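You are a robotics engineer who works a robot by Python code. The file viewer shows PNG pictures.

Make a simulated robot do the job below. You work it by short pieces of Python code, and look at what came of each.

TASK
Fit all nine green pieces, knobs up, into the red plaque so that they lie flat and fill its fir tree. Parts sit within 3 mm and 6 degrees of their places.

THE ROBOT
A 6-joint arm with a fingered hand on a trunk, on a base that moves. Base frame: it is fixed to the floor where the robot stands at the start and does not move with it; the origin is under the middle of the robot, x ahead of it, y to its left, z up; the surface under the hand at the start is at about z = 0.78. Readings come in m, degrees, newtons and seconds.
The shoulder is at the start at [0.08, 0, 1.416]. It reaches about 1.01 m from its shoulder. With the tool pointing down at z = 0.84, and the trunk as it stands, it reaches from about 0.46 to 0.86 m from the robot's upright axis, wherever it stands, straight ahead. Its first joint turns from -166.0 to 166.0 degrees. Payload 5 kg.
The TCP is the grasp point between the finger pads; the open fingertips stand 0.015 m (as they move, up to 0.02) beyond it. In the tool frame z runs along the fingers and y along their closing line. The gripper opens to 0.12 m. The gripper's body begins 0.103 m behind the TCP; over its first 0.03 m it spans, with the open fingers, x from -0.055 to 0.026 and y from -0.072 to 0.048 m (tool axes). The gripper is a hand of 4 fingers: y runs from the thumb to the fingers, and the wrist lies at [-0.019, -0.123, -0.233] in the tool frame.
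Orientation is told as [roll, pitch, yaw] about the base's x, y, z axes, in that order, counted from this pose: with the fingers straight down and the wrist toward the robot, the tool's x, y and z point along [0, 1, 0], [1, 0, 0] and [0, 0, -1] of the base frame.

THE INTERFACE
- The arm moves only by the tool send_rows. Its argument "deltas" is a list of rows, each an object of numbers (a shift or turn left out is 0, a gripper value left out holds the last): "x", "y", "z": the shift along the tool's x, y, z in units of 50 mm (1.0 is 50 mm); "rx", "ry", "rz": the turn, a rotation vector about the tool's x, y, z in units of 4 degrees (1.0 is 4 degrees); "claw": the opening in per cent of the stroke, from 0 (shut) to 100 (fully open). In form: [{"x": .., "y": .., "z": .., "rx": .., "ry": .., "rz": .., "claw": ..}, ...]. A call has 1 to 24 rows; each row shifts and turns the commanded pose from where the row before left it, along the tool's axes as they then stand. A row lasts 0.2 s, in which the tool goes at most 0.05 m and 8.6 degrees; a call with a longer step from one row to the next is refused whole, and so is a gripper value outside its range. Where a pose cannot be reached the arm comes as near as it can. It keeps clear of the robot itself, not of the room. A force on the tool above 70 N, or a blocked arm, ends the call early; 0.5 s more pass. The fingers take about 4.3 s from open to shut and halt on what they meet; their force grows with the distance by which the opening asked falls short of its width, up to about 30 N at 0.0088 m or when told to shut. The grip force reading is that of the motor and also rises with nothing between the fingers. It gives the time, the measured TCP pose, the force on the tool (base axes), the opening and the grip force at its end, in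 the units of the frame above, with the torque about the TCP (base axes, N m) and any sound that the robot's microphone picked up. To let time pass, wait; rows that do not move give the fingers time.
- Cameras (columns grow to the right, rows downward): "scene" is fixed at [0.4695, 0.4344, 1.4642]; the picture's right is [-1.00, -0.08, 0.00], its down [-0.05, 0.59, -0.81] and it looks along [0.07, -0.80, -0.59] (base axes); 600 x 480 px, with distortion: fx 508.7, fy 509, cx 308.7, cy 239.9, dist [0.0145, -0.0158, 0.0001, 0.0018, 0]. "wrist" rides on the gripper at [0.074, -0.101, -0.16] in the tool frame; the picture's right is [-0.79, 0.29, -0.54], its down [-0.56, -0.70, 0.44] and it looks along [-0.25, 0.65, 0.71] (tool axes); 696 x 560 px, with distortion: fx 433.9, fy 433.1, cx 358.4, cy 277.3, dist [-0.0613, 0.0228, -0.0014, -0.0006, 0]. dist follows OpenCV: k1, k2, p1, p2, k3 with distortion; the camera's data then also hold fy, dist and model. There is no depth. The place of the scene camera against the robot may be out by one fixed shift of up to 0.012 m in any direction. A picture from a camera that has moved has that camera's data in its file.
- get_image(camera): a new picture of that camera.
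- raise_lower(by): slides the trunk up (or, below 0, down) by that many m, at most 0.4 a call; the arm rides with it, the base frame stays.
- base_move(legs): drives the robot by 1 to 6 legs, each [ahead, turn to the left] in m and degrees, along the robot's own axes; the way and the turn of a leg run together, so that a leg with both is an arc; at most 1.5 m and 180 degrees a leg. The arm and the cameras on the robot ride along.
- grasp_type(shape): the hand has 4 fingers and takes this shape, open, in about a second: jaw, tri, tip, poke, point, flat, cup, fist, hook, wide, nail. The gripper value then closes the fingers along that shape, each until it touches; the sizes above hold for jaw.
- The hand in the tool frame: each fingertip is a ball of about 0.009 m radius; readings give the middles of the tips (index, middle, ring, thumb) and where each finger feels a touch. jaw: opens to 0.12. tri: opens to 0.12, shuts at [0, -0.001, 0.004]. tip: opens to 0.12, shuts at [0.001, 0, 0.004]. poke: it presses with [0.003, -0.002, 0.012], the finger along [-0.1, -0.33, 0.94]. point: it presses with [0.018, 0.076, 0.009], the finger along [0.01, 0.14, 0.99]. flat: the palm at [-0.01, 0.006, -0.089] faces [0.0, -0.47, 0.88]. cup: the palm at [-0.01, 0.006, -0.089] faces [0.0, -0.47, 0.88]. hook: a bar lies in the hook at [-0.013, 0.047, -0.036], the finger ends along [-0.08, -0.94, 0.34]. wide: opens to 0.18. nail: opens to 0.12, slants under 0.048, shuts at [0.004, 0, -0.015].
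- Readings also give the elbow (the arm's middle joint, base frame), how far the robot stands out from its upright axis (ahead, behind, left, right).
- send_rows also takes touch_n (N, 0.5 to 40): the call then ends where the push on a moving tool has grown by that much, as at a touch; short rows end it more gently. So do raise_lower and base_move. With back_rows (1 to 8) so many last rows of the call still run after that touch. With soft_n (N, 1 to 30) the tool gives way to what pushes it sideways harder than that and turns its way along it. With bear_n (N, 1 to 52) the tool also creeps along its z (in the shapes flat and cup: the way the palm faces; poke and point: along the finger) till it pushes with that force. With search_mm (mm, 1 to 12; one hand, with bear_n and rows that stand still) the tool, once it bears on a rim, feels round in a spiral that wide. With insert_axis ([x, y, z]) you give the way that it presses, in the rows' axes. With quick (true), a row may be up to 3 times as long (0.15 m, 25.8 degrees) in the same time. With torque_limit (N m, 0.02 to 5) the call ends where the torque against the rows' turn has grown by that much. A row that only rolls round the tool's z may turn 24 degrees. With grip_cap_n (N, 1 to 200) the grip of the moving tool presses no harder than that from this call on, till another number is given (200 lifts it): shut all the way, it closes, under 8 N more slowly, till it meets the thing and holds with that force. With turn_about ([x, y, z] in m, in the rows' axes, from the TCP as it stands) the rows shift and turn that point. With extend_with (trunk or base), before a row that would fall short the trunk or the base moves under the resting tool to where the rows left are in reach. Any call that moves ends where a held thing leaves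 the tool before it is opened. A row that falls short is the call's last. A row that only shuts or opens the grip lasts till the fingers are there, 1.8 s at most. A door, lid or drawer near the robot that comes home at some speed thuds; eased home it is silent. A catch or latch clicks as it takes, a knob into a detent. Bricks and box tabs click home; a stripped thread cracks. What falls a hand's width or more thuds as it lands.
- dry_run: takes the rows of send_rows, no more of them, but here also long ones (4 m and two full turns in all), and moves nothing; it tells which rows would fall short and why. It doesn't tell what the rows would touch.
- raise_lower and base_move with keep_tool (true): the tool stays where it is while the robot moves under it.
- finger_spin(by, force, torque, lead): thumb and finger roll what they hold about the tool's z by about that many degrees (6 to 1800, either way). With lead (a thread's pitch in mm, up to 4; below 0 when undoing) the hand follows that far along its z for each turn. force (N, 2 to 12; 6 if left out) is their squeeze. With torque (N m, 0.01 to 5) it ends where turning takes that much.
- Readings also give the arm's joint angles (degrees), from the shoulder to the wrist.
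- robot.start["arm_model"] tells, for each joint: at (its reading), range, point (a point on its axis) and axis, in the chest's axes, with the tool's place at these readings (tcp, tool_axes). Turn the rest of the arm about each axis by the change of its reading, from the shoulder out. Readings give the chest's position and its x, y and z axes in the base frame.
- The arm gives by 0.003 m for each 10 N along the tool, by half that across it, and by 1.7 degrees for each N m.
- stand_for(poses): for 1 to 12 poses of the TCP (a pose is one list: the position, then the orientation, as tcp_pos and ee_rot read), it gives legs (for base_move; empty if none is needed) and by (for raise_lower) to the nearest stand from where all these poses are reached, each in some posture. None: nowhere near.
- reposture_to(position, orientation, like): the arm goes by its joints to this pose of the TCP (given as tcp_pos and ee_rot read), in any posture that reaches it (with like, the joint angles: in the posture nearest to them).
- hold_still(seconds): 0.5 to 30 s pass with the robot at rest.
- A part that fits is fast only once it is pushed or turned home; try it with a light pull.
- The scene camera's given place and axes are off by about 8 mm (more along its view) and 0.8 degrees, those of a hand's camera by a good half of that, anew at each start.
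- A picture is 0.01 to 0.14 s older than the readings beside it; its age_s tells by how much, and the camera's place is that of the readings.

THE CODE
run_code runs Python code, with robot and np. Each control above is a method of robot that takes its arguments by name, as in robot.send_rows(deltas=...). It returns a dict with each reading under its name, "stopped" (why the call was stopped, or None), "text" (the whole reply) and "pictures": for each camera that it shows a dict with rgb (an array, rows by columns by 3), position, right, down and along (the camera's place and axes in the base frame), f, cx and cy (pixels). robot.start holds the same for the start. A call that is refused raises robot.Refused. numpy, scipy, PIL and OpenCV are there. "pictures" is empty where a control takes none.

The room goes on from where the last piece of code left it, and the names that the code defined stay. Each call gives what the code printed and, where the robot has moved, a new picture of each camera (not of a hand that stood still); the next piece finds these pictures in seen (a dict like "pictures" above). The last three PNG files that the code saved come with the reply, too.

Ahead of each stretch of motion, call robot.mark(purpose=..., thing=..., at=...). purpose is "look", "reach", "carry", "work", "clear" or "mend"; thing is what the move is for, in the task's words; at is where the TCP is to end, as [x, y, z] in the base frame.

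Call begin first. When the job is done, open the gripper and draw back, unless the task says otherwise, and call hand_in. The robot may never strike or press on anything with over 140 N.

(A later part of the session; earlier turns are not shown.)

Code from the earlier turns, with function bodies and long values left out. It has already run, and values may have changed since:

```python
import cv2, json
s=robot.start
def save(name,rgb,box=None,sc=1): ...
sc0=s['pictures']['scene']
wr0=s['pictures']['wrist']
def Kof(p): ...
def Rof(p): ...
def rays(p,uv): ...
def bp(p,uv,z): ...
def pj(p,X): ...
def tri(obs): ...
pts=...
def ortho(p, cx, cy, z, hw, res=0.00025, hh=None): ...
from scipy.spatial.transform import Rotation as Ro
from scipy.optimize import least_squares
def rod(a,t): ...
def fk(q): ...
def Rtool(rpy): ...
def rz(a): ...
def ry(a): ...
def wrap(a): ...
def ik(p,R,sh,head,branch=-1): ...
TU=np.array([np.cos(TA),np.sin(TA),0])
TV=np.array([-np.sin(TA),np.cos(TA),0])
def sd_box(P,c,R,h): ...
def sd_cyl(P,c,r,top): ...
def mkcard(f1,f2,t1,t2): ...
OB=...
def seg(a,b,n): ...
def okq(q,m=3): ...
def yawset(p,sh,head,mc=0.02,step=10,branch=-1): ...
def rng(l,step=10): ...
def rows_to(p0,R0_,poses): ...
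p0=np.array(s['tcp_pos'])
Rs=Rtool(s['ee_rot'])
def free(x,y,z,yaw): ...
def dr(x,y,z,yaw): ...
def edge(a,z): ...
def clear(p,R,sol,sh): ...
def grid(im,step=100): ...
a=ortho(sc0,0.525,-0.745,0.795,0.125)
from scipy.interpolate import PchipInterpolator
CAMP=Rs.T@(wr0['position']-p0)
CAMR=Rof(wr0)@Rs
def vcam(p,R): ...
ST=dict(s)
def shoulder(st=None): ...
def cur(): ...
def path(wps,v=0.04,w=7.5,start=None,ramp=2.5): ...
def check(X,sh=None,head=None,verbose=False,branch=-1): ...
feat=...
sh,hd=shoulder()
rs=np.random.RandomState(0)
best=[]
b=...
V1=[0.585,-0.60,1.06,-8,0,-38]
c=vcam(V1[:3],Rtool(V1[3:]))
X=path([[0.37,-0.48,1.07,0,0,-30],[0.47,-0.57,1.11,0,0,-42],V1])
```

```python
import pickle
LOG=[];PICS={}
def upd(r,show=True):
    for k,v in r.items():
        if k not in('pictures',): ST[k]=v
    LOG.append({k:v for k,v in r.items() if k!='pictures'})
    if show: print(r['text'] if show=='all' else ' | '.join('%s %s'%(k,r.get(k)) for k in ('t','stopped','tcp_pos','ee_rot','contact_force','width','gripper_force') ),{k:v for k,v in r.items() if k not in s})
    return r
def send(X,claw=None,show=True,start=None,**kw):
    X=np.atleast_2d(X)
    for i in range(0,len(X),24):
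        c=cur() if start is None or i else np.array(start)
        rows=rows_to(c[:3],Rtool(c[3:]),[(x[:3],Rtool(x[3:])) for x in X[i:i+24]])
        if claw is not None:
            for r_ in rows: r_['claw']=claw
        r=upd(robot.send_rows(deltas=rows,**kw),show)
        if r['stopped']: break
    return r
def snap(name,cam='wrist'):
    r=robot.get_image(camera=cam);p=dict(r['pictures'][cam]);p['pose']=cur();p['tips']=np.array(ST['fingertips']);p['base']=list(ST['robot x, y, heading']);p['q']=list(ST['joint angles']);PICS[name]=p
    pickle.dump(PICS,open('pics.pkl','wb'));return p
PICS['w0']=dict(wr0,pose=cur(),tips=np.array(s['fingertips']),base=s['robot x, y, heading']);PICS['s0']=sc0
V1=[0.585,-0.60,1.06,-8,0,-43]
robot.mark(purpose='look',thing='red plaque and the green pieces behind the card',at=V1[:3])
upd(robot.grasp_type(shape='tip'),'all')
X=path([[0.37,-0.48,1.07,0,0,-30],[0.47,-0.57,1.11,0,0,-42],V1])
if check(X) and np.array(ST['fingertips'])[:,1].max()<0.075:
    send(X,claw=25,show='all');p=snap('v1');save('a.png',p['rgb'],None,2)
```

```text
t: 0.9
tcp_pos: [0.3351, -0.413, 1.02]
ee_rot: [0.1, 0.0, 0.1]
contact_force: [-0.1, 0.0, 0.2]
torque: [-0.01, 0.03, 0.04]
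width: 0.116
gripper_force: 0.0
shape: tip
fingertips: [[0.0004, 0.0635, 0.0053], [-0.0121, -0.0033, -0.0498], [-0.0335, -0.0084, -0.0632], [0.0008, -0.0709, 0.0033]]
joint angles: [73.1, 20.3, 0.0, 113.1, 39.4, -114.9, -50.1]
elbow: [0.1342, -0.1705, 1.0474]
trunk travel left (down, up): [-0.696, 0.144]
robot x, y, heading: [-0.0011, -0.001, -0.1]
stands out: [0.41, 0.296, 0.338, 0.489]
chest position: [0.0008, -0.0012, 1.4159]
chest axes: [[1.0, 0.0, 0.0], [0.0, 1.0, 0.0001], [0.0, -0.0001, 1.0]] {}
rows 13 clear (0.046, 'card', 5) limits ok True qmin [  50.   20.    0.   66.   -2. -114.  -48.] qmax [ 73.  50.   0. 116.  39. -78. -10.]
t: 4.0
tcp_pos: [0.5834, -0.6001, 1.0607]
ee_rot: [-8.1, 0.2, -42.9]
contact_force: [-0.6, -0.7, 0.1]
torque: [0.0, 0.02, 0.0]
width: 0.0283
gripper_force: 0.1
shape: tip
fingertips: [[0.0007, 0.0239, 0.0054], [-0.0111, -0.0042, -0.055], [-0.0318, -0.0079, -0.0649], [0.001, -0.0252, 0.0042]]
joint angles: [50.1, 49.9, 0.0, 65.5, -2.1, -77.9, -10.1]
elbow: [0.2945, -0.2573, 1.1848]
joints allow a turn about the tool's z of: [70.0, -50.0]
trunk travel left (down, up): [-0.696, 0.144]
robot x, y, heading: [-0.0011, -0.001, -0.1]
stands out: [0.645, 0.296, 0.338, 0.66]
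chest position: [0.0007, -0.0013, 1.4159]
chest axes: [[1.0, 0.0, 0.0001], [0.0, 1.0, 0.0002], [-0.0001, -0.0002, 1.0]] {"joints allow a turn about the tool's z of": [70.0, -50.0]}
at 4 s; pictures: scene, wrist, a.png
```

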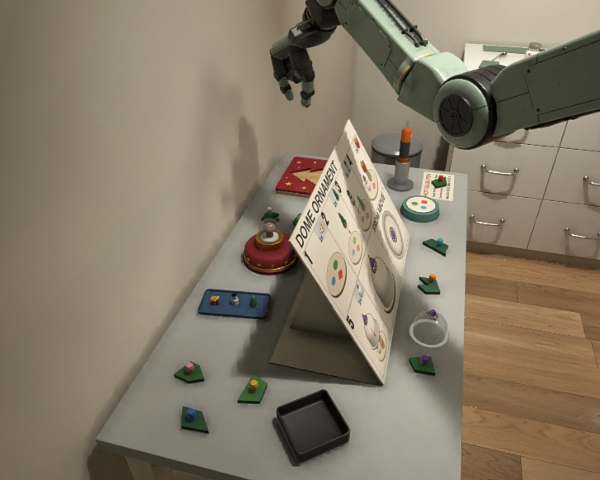

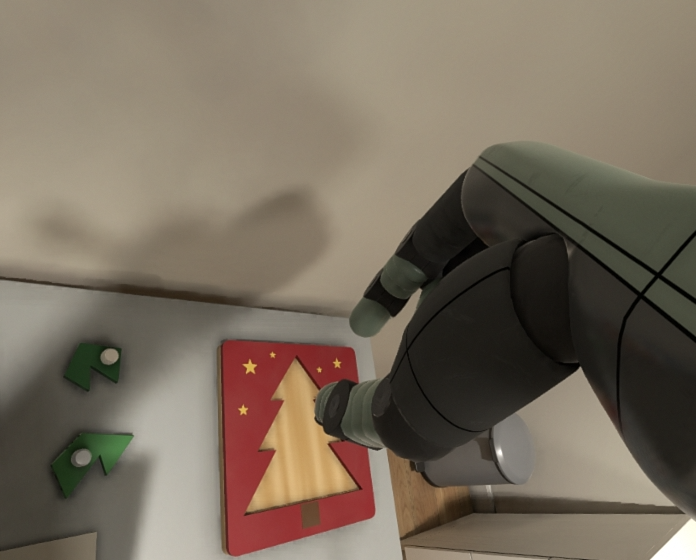

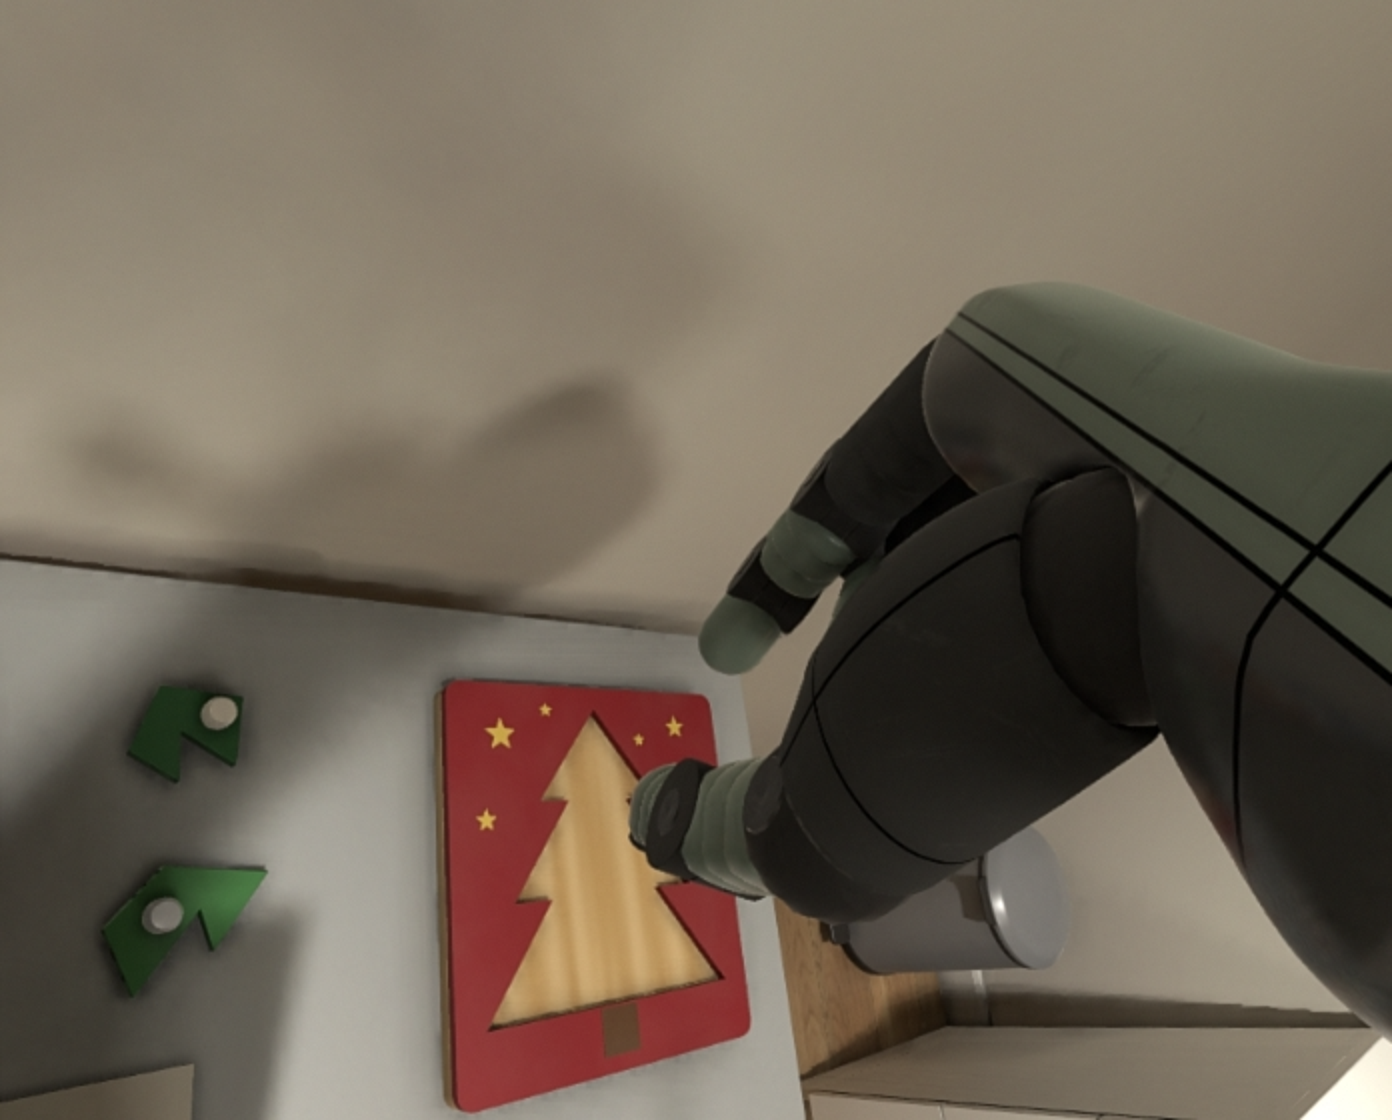

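```python
v1=PICS['v1'];s1=snap('s1','scene')
def gam(im,g=0.6): return (255*(im/255.)**g).astype(np.uint8)
save('a.png',grid(ortho(v1,0.535,-0.735,0.795,0.125)))
save('b.png',grid(gam(ortho(v1,0.61,-0.54,0.787,0.06,0.0002,0.09))))
ims=[]
for k in ['pink','blue','yellow','purple','teal','red']:
    c=bp(s1,pts[k],0.787)[0]
    ims.append(grid(gam(ortho(s1,c[0],c[1],0.787,0.05),0.8)))
save('c.png',np.vstack([np.hstack(ims[i*3:i*3+3]) for i in range(2)]))
```

```text
at 4 s; pictures: a.png, b.png, c.png
```

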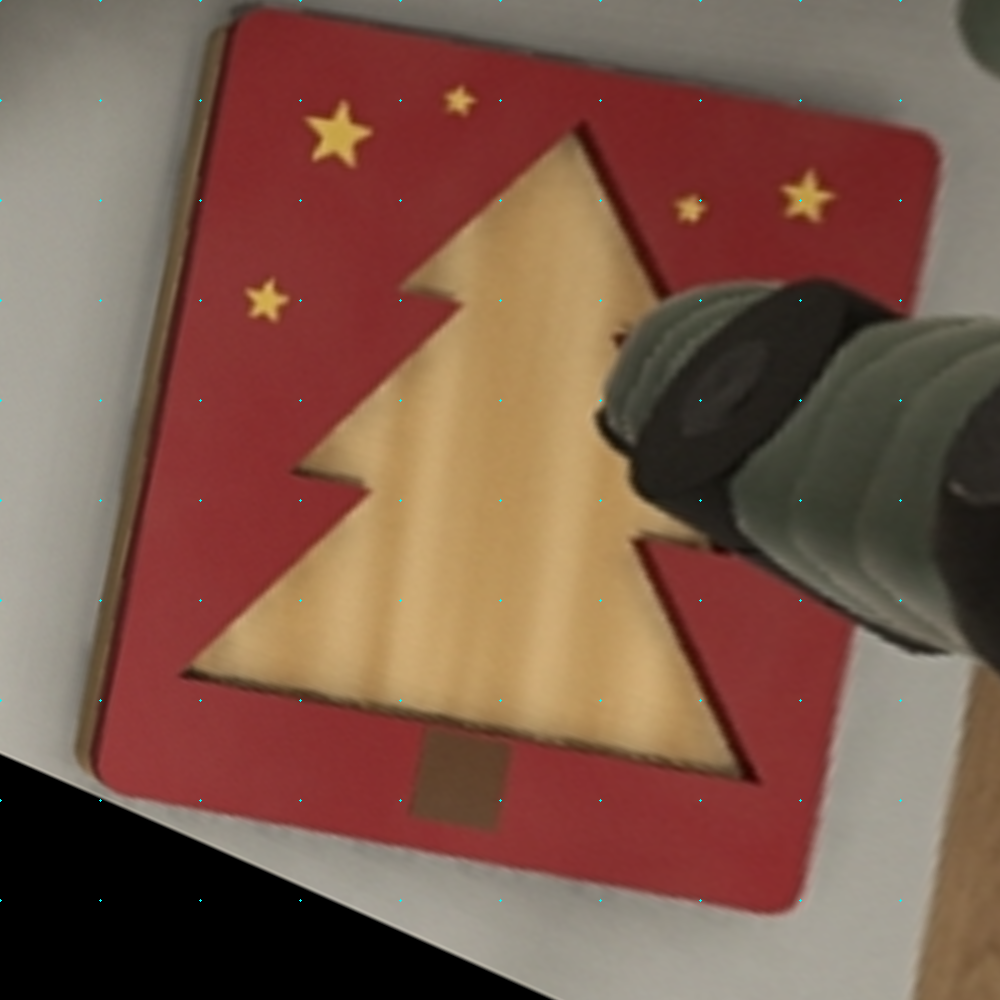

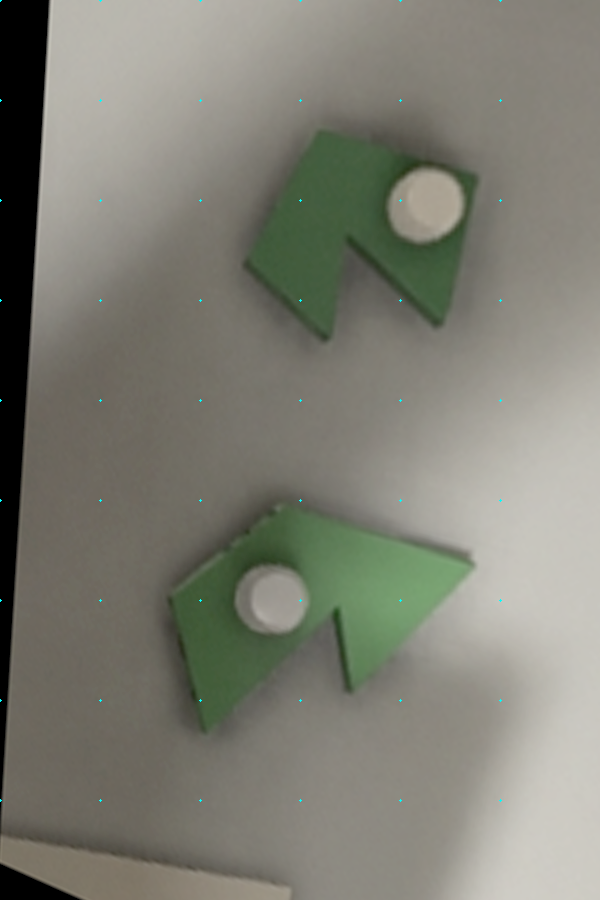

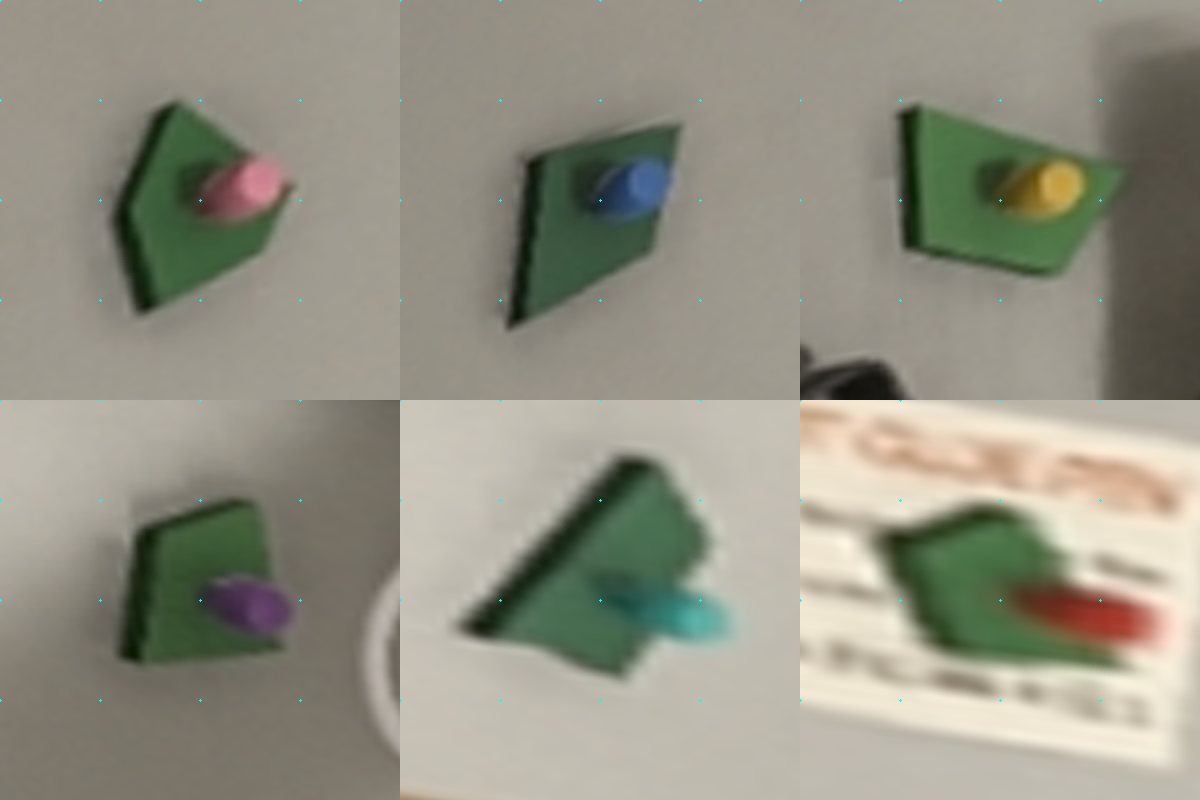

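```python
def o2w(px,cx,cy,hw,res=0.00025,hh=None):
    hh=hh or hw;px=np.asarray(px,float);return np.c_[cx+hh-px[:,1]*res,cy+hw-px[:,0]*res]
def sc_c(k): return bp(s1,pts[k],0.787)[0][:2]
PW={}
PW['pink']=o2w([(180,100),(297,183),(265,250),(157,307),(130,208)],*sc_c('pink'),.05)
PW['blue']=o2w([(148,155),(282,123),(252,252),(124,320)],*sc_c('blue'),.05)
PW['yellow']=o2w([(121,104),(327,171),(262,272),(122,248)],*sc_c('yellow'),.05)
PW['purple']=o2w([(160,128),(255,100),(285,250),(141,262)],*sc_c('purple'),.05)
PW['red']=o2w([(100,145),(220,105),(335,268),(145,253)],*sc_c('red'),.05)
PW['orange']=o2w([(114,158),(191,109),(190,194),(288,130),(269,260),(122,275)],.305,-.335,.05)
PW['teal']=o2w([(97,263),(267,85),(316,167),(228,300),(160,270)],.275,-.46,.05)
PW['white']=o2w([(322,130),(478,177),(442,322),(350,235),(328,335),(248,260)],.61,-.54,.06,.0002,.09)
PW['grey']=o2w([(283,506),(475,564),(353,690),(339,606),(207,732),(172,598)],.61,-.54,.06,.0002,.09)
tw=o2w([(178,679),(762,786),(585,118),(398,292),(461,305),(289,474),(370,491),(652,541)],.535,-.735,.125)
TO=(tw[0]+tw[1])/2;d=tw[2]-TO;TANG=np.degrees(np.arctan2(d[1],d[0]));print(TO,TANG)
def r2(a): a=np.radians(a);return np.array([[np.cos(a),-np.sin(a)],[np.sin(a),np.cos(a)]])
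print((tw-TO)@r2(TANG)*1000)
# tree frame: x up the tree, y to the left
def mktree(w1,h1,n1,w2,h2,n2,w3,h3):
    L=[(0,w1),(h1,n1),(h1,w2),(h2,n2),(h2,w3)];return np.array(L+[(h3,0)]+[(a,-b) for a,b in L[::-1]])
TREE=mktree(74.2,55,35.8,56.5,104.7,21.5,37.6,156.3)/1000
def area(P): return 0.5*abs(np.sum(P[:,0]*np.roll(P[:,1],-1)-P[:,1]*np.roll(P[:,0],-1)))
print(area(TREE)*1e6,sum(area(P) for P in PW.values())*1e6)
def align(P,i,j,A,B):
    a=P[j]-P[i];b=B-A;th=np.degrees(np.arctan2(b[1],b[0])-np.arctan2(a[1],a[0]));return (P-P[i])@r2(th).T+A,wrap(th+TANG)
SOL={}
SOL['white']=align(PW['white'],3,2,TREE[1],TREE[0])
SOL['orange']=align(PW['orange'],2,3,TREE[9],TREE[10])
SOL['grey']=align(PW['grey'],3,4,TREE[7],TREE[8])
SOL['teal']=align(PW['teal'],1,0,TREE[5],TREE[4])
def drawsol(S,extra=()):
    im=np.full((900,1500,3),255,np.uint8)
    f=lambda P:np.c_[420-P[:,1]*5000,850-P[:,0]*5000].round().astype(np.int32)
    cv2.polylines(im,[f(TREE)],True,(200,0,0),1,cv2.LINE_AA)
    for k,P in list(S.items())+list(extra):
        cv2.polylines(im,[f(P)],True,(0,100,0),1,cv2.LINE_AA);c=f(P).mean(0).astype(int);cv2.putText(im,k,(int(c[0])-25,int(c[1])),0,.6,(0,0,0))
        for i,u in enumerate(f(P)): w=(u*.85+c*.15).astype(int);cv2.putText(im,str(i),(int(w[0]),int(w[1])),0,.4,(0,0,255))
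    return im
ex=[(k,PW[k]-PW[k].mean(0)+[.025+.055*(i%3),-.11-.06*(i//3)]) for i,k in enumerate(['pink','blue','yellow','purple','red'])]
save('a.png',drawsol({k:v[0] for k,v in SOL.items()},ex))
for k,P in PW.items():
    e=np.roll(P,-1,0)-P;an=np.degrees(np.arctan2(e[:,1],e[:,0]));print(k,(np.linalg.norm(e,axis=1)*1000).round(1),(180+wrap(an-np.roll(an,1))).round())
for k,v in SOL.items():print(k,v[1],(v[0]*1000).round(1).tolist())
```

```text
[ 0.4769 -0.7275] -10.59995052815574
[[ -0.2816  74.2146]
 [  0.2816 -74.2146]
 [156.292   -0.    ]
 [104.9347  37.9504]
 [104.6373  21.8713]
 [ 55.1984  56.3656]
 [ 54.746   35.6794]
 [ 55.4278 -35.9169]]
11866.760000000002 11069.38750000007
pink [35.9 18.6 30.5 25.7 29.8] [ 79. 100. 143.  77. 140.]
blue [34.4 33.1 36.2 41.7] [112.  63. 131.  54.]
yellow [54.2 30.  35.5 36. ] [ 72.  75. 113. 100.]
purple [24.8 38.2 36.1 33.8] [114.  85.  83.  77.]
red [31.6 49.9 47.6 29.2] [ 86. 107.  50. 117.]
orange [22.8 21.3 29.3 32.8 36.9 29.3] [119.  57. 304.  49. 104.  88.]
teal [61.5 23.9 39.9 18.6 15.8] [ 53.  75. 116. 100. 197.]
white [32.6 29.9 25.3 20.5 21.9 29.9] [103.  93.  61. 301.  59. 104.]
grey [40.1 35.1 17.  36.5 27.7 28.8] [124.  63.  54. 304.  61. 115.]
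white -92.12202017192294 [[63.6, 15.9], [31.4, 20.6], [34.2, 50.3], [55.0, 35.8], [56.4, 56.2], [74.4, 43.8]]
orange -98.82490143179223 [[74.3, -44.2], [55.4, -57.0], [55.0, -35.8], [31.0, -52.6], [34.7, -19.9], [71.4, -15.0]]
grey 70.88644695786127 [[96.6, -0.1], [132.8, -17.2], [105.0, -38.5], [104.7, -21.5], [74.9, -42.5], [71.9, -15.0]]
teal -2.997019150286775 [[106.6, 36.2], [156.3, 0.0], [137.6, -14.9], [101.7, 2.6], [106.9, 20.4]]
at 4 s; pictures: a.png
```

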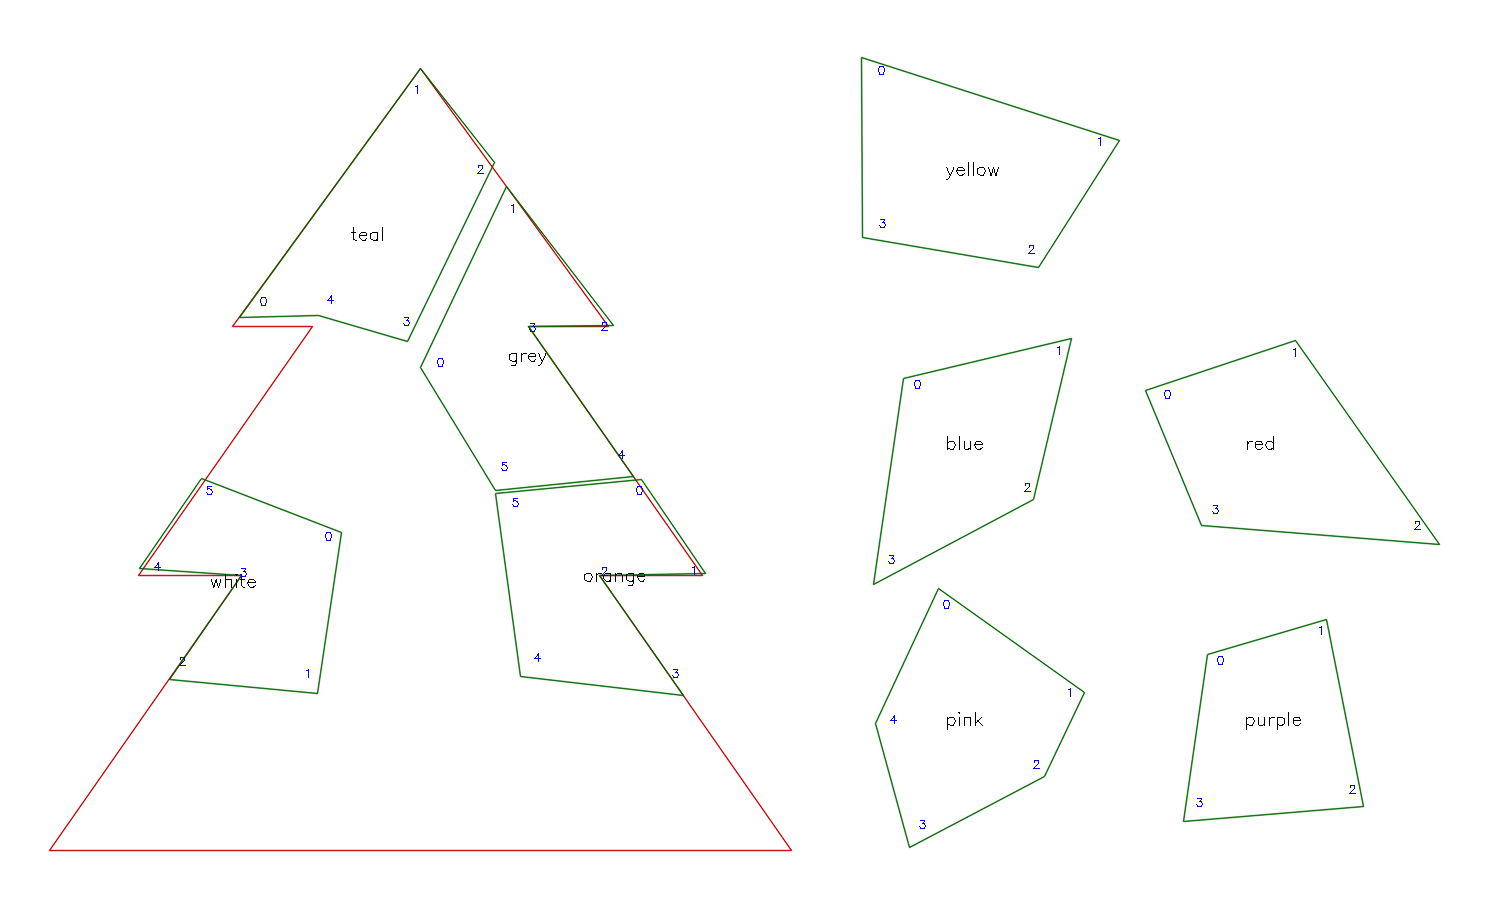

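```python
m=lambda *a:np.array(a)/1000
SOL['pink']=align(PW['pink'],1,0,TREE[3]+m(-.5,-.5),TREE[2]+m(-.5,-.5))
SOL['purple']=align(PW['purple'],2,1,m(34.5,-18.5),m(71.2,-13.6))
SOL['blue']=align(PW['blue'],3,0,m(.7,-73),m(.7,0))
SOL['yellow']=align(PW['yellow'],0,1,m(.7,-29.5),m(.7,30))
SOL['red']=align(PW['red'],2,1,m(.7,73),m(.7,0))
save('a.png',drawsol({k:v[0] for k,v in SOL.items()})[:,:850])
for k,v in SOL.items():print(k,v[1])
save('b.png',gam(s1['rgb'],.8),(420,165,460,200),20)
save('c.png',gam(s1['rgb'],.8),(165,350,280,440),10)
```

```text
white -92.12202017192294
orange -98.82490143179223
grey 70.88644695786127
teal -2.997019150286775
pink 79.5978265235986
purple -14.30501372266096
blue 87.67594229891944
yellow -172.5832116467309
red -135.80374061068116
at 4 s; pictures: a.png, b.png, c.png
```

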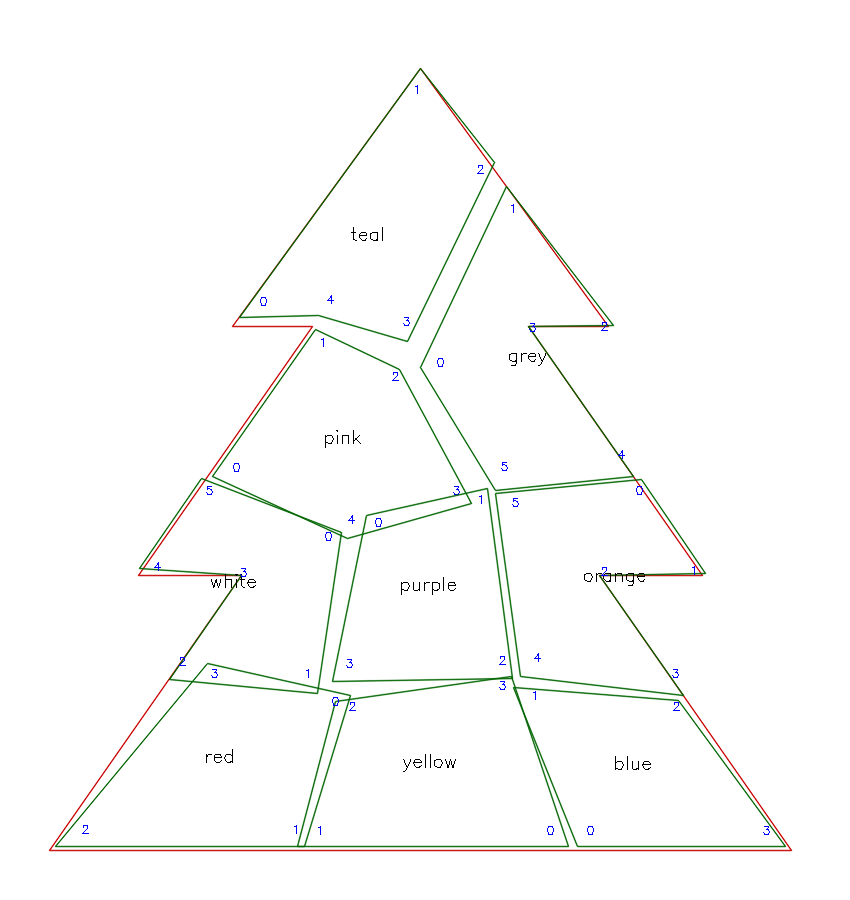

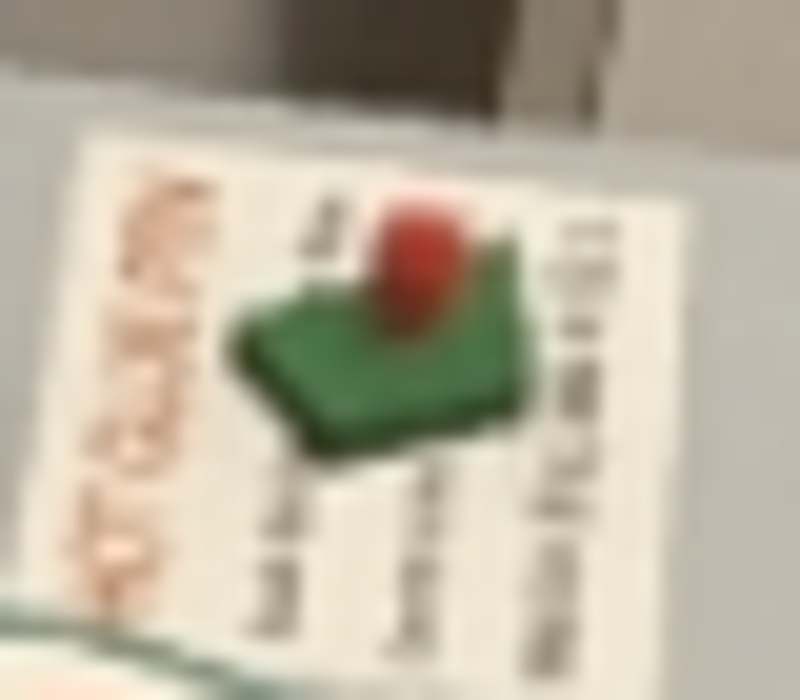

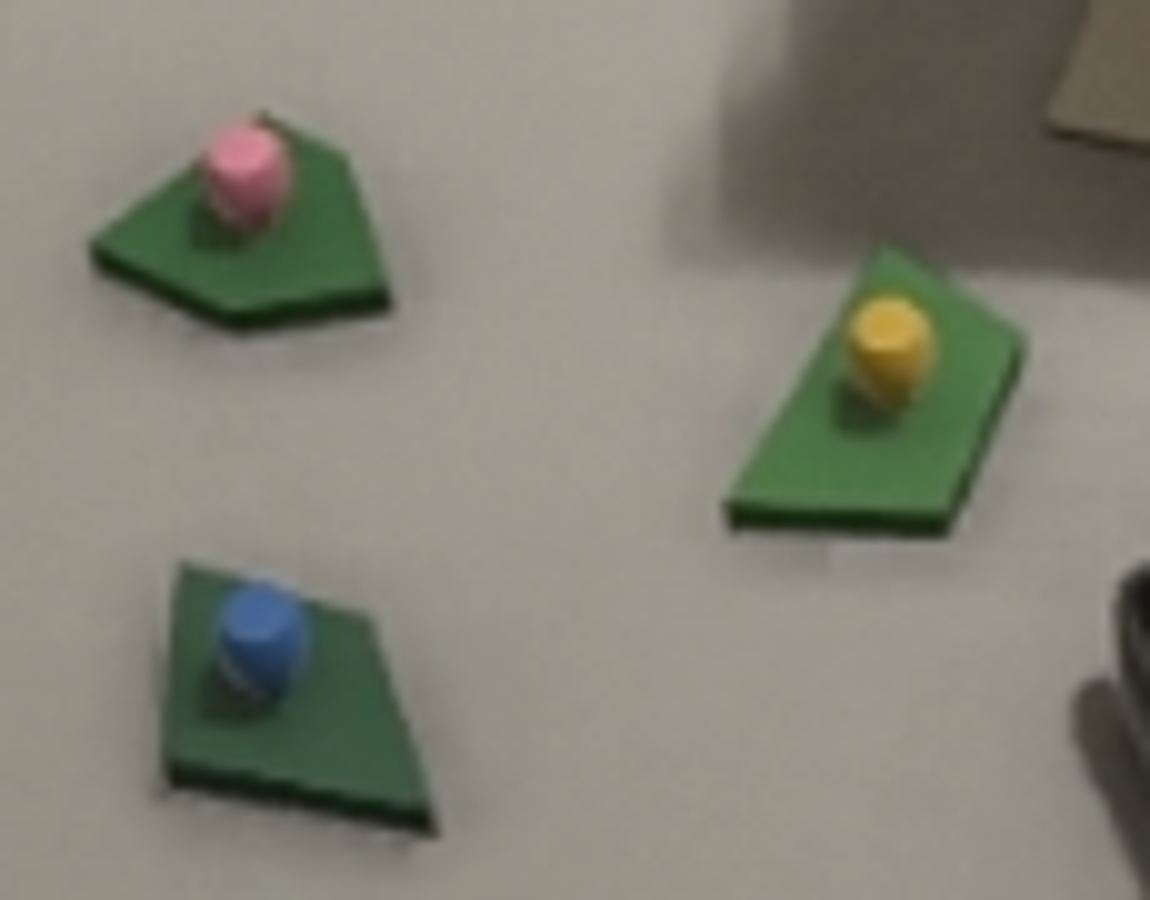

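```python
def zoom(p,box,sc,marks=None,g=0.8,step=10,polys=()):
    x0,y0,x1,y1=box
    M=np.array([[sc,0,-x0*sc],[0,sc,-y0*sc]],float)
    im=cv2.warpAffine(gam(p['rgb'],g),M,((x1-x0)*sc,(y1-y0)*sc),flags=cv2.INTER_CUBIC)
    if step:
      for x in range(-(-x0//step)*step,x1,step):
        cv2.putText(im,str(x),((x-x0)*sc-10,10),0,.35,(0,255,255))
        for y in range(-(-y0//step)*step,y1,step): cv2.circle(im,((x-x0)*sc,(y-y0)*sc),1,(0,255,255),-1)
      for y in range(-(-y0//step)*step,y1,step): cv2.putText(im,str(y),(0,(y-y0)*sc+4),0,.35,(0,255,255))
    for P in polys:
        cv2.polylines(im,[np.round((np.array(P)-[x0,y0])*sc*16).astype(np.int32)],True,(255,0,255),1,cv2.LINE_AA,4)
    if marks is not None:
        for u in np.reshape(marks,(-1,2)): cv2.circle(im,(int(round((u[0]-x0)*sc)),int(round((u[1]-y0)*sc))),2,(255,255,0),-1)
    return im
def tipsw(p): return p['pose'][:3]+p['tips']@Rtool(p['pose'][3:]).T
save('a.png',zoom(s1,(255,75,465,235),7,pj(s1,tipsw(v1))))
save('b.png',zoom(sc0,(275,140,480,400),5,pj(sc0,tipsw(PICS['w0']))))
```

```text
at 4 s; pictures: a.png, b.png
```

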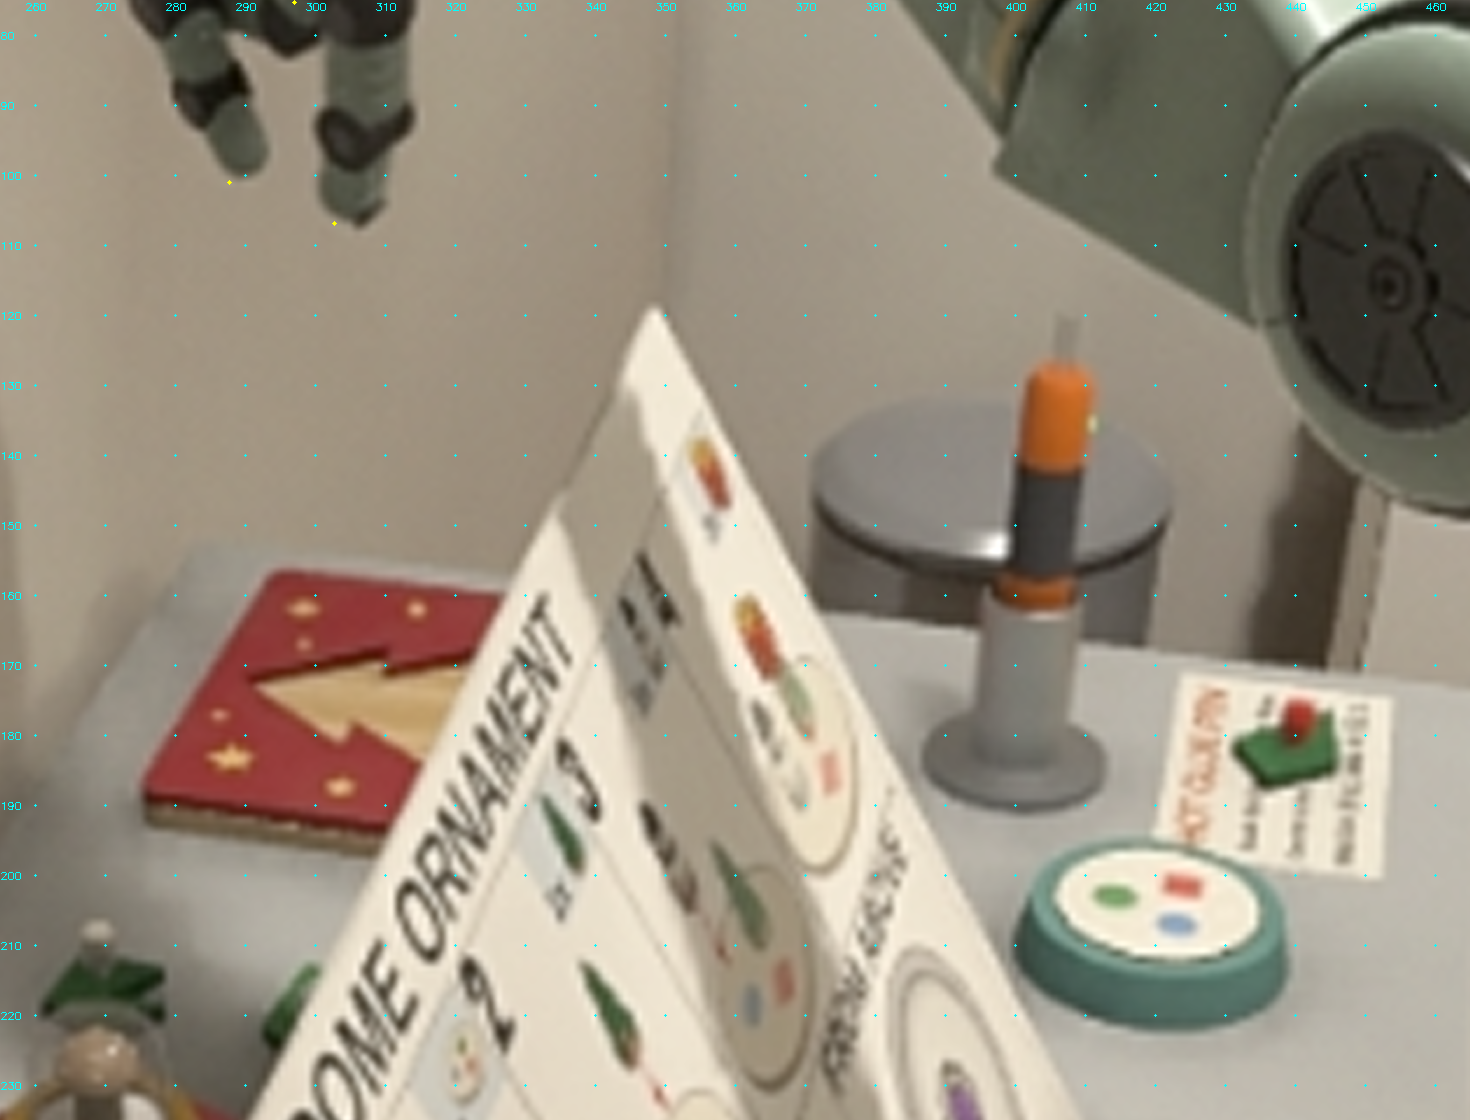

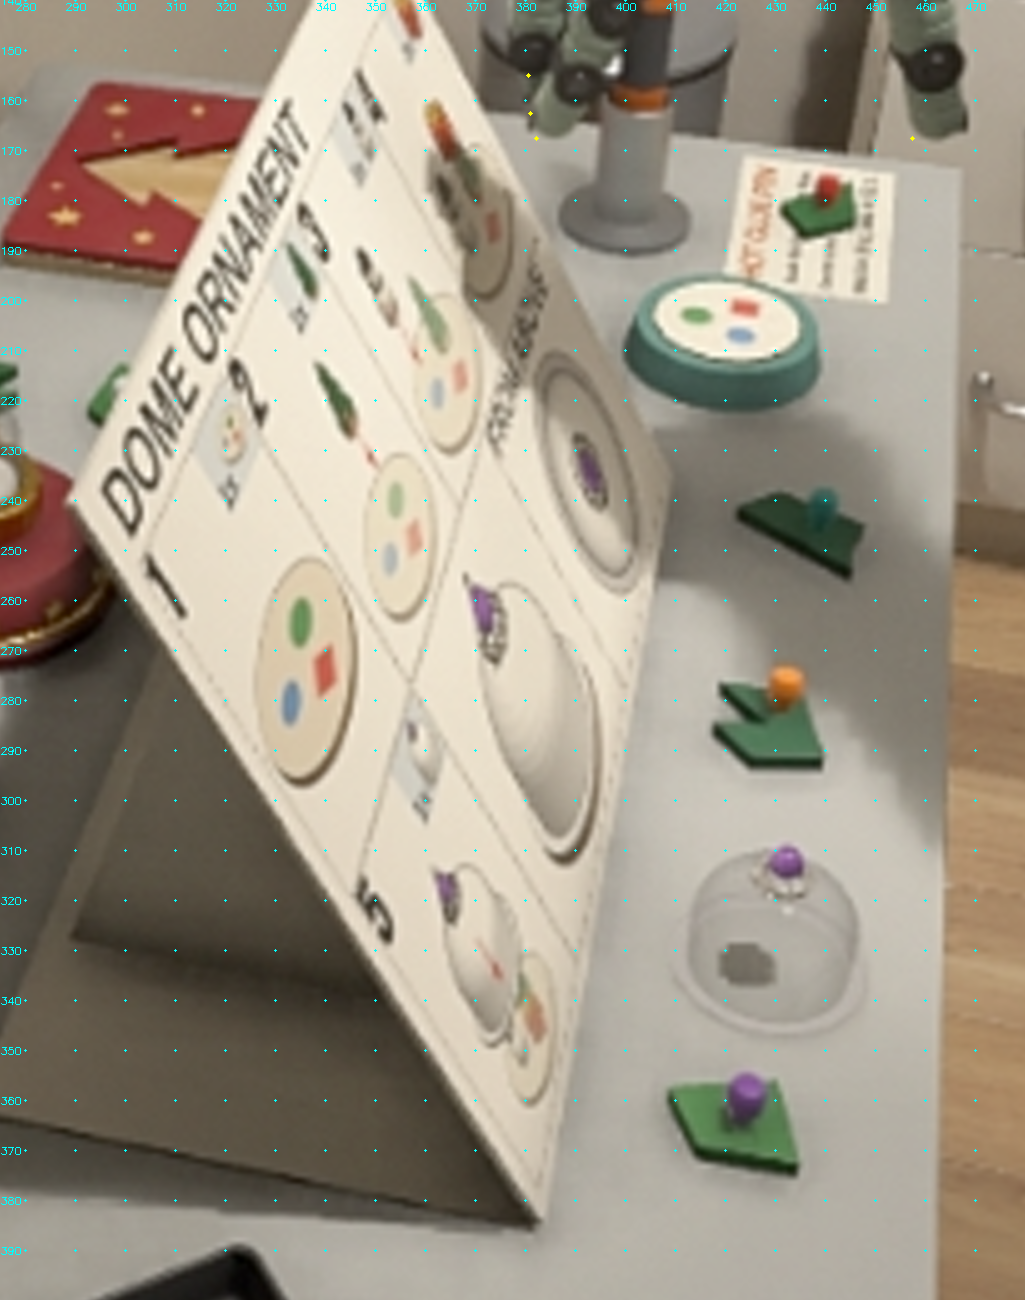

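```python
def corr(p,c):
    d=dict(p);R=Rof(p);U,_,Vt=np.linalg.svd(R);R=U@Vt
    d['position']=np.asarray(p['position'])+c[3:6]@R
    M=Ro.from_rotvec(c[:3]).as_matrix()@R;d['right'],d['down'],d['along']=M;return d
h=lambda u,v:((u-.5)/2,(v-.5)/2)
def fo(px): return tuple(pj(v1,np.c_[o2w([px],.535,-.735,.125),[.795]])[0])
OBS={}
def ob(n,**kw): OBS.setdefault(n,{}).update(kw)
for n,a,b in [('c1',(198,41),(335.3,264.4)),('c2',(165,78),(339.8,274)),('c3',(311,265),(353,251.8)),('c4',(376,302),(354.2,239.8)),('c5',(348,329),(357.9,247.5)),('c6',(523,452),(362.4,218.6)),('c7',(559,518),(367,215.6)),('c8',(767,683),(373.6,185.6)),('c9',(314,456),(371.8,262.3)),('c10',(536,789),(393,234.5)),
 ('k_or',(228,882),(432.2,277.2)),('k_te',(467,1099),(439.7,241.5)),('P_sr',(1078,835),(314.6,162)),('T_oa',(179,815),(425,291.3)),('T_ob',(243,812),(417.6,285)),('T_od',(291,852),(419.2,276.4)),('T_of',(133,886),(439.4,291.6)),('T_t0',(379,1099),(445,254)),('T_t1',(521,1024),(423,241.6))]: ob(n,w0=h(*a),s0=b)
for n,a,b in [('P_s1',(338,136),(288,183.2)),('P_s2',(460,101),(286.6,177.2)),('P_s3',(266,301),(303.8,187.4)),('P_s4',(690,209),(298.5,167)),('P_s5',(806,198),(298.4,161.8)),('P_tip',(585,118),(290,172))]: ob(n,v1=fo(a),s0=b)
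ob('P_br',v1=fo((762,786)),w0=h(1056,966));ob('P_rn1',v1=fo((652,541)),w0=h(1038,864));ob('k_wh',v1=h(218.5,712.5),s0=(269,208.8))
FIX=[('s0',tipsw(v1)[0],(289.6,96.6)),('s0',tipsw(v1)[3],(305,102.8)),('s0',tipsw(PICS['w0'])[0],(386,162.5)),('s0',tipsw(PICS['w0'])[3],(462.5,162.7)),('v1',tipsw(v1)[0],h(733,639))]
def bundle():
    names=list(OBS);X0=np.array([tri([(PICS[k],uv) for k,uv in OBS[n].items()])[0] for n in names])
    def res(x):
        cw,cs,zp,zt=x[:6],x[6:12],x[12],x[13];X=x[14:].reshape(-1,3)
        C={k:corr(PICS[k],cs if k[0]=='s' else cw) for k in set(sum([list(o) for o in OBS.values()],[]))}
        r=[cw/np.r_[[.006]*3,[.003]*3],cs/np.r_[[.012]*3,[.01]*3]]
        for n,P in zip(names,X):
            for k,uv in OBS[n].items(): r.append((pj(C[k],P)[0]-uv)/.5)
            if n[0]=='P': r.append([(P[2]-zp)/.0002])
            if n[0]=='T': r.append([(P[2]-zt)/.0002])
        for k,P,uv in FIX: r.append((pj(C[k],P)[0]-uv)/(1 if k[0]=='s' else 2))
        return np.concatenate(r)
    o=least_squares(res,np.r_[np.zeros(12),.795,.787,X0.ravel()],x_scale=.001)
    print('cost',o.cost,len(o.fun),'cw',o.x[:6],'cs',o.x[6:12],'z',o.x[12:14],'sd',np.sqrt(np.diag(np.linalg.inv(o.jac.T@o.jac)))[:14])
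    return o.x[:6],o.x[6:12],dict(zip(names,o.x[14:].reshape(-1,3)))
CW,CS,XP=bundle();S=corr(s1,CS)
print({k:v for k,v in XP.items() if k[0]=='k'})
C=np.array([v for k,v in XP.items() if k[0]=='c']);n=np.linalg.svd(C-C.mean(0))[2][2];print(n,(C-C.mean(0))@n)
def onplane(p,uv,c,n): d=rays(p,uv);return p['position']+d*(((c-p['position'])@n)/(d@n))[:,None]
CC=onplane(S,[(383.5,384.5),(409.8,235),(288.5,240),(348.6,118.5)],C.mean(0),n);print(CC)
for k,v in pts.items(): X=bp(S,v,0.783)[0];print(k,X,round(X@TU,3),round(X@TV,3))
g=bp(S,(399.8,183),.787)[0];print('glue',g,onplane(S,[(407.5,120),(406.5,127)],g,np.array([0,1,0])))
g=bp(S,(269.5,260),.783)[0];print('music',g,onplane(S,[(269,222),(269,226)],g,np.array([0,1,0])))
print('card base',bp(corr(v1,CW),[h(192,1065),h(0,1102)],.783),'cab',bp(corr(v1,CW),[h(947,1026),h(803,1078),h(938,975)],0.0))
```

```text
cost 17.560667050153356 149 cw [ 0.0034 -0.0039 -0.0001  0.0001  0.0043 -0.0016] cs [ 0.0044 -0.0016 -0.0045 -0.0081  0.0037  0.0043] z [0.7949 0.7856] sd [0.0037 0.0038 0.0036 0.0012 0.0013 0.0016 0.004  0.0034 0.0043 0.0039
 0.0041 0.0041 0.0022 0.0018]
{'k_or': array([ 0.2958, -0.3469,  0.798 ]), 'k_te': array([ 0.2651, -0.4679,  0.7971]), 'k_wh': array([ 0.6501, -0.5615,  0.8022])}
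[ 0.8528 -0.1528 -0.4993] [-0.      0.0003  0.     -0.0005 -0.0002 -0.0001  0.0004  0.     -0.
  0.    ]
[[ 0.4    -0.0913  0.7846]
 [ 0.3243 -0.5075  0.7826]
 [ 0.549  -0.1163  1.0466]
 [ 0.4738 -0.5317  1.0452]]
pink [ 0.7187 -0.0932  0.783 ] 0.724 0.033
blue [ 0.6927 -0.0087  0.783 ] 0.684 0.112
yellow [ 0.6058 -0.0661  0.783 ] 0.608 0.04
purple [ 0.331  -0.1375  0.783 ] 0.35 -0.078
orange [ 0.2937 -0.3465  0.783 ] 0.349 -0.29
teal [ 0.2644 -0.4705  0.783 ] 0.342 -0.417
red [ 0.2268 -0.7502  0.783 ] 0.354 -0.699
white [ 0.6518 -0.5639  0.783 ] 0.74 -0.442
hid [ 0.5879 -0.5475  0.783 ] 0.674 -0.437
tab_nl [0.8213 0.0376 0.783 ] 0.802 0.18
tab_nr [0.3013 0.0542 0.783 ] 0.287 0.106
tab_fr [ 0.1495 -0.7982  0.783 ] 0.286 -0.76
tab_fl [ 0.6564 -0.8854  0.783 ] 0.8 -0.758
pl1 [ 0.6481 -0.6646  0.783 ] 0.754 -0.542
pl2 [ 0.6176 -0.8452  0.783 ] 0.755 -0.725
card_f1 [ 0.4007 -0.0915  0.783 ] 0.411 -0.021
card_f2 [ 0.3243 -0.5032  0.783 ] 0.407 -0.439
card_b [ 0.5882 -0.124   0.783 ] 0.601 -0.02
music [ 0.6268 -0.4015  0.783 ] 0.687 -0.287
glue [ 0.3315 -0.7324  0.783 ] 0.454 -0.664
turn [ 0.2925 -0.6031  0.783 ] 0.393 -0.543
dome [ 0.3126 -0.2132  0.783 ] 0.345 -0.156
tray [ 0.6745 -0.2603  0.783 ] 0.709 -0.139
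bin [ 0.5071 -0.0026  0.783 ] 0.5 0.086
glue [ 0.3326 -0.7306  0.787 ] [[ 0.3324 -0.7306  0.9603]
 [ 0.3328 -0.7306  0.9424]]
music [ 0.6269 -0.3947  0.783 ] [[ 0.6231 -0.3947  0.8807]
 [ 0.6236 -0.3947  0.8709]]
card base [[ 0.5157 -0.5383  0.783 ]
 [ 0.527  -0.4802  0.783 ]] cab [[-0.0535 -1.9884  0.    ]
 [ 0.0286 -1.5653  0.    ]
 [ 0.0417 -2.0096  0.    ]]
at 4 s; pictures: none, as the robot has not moved
```

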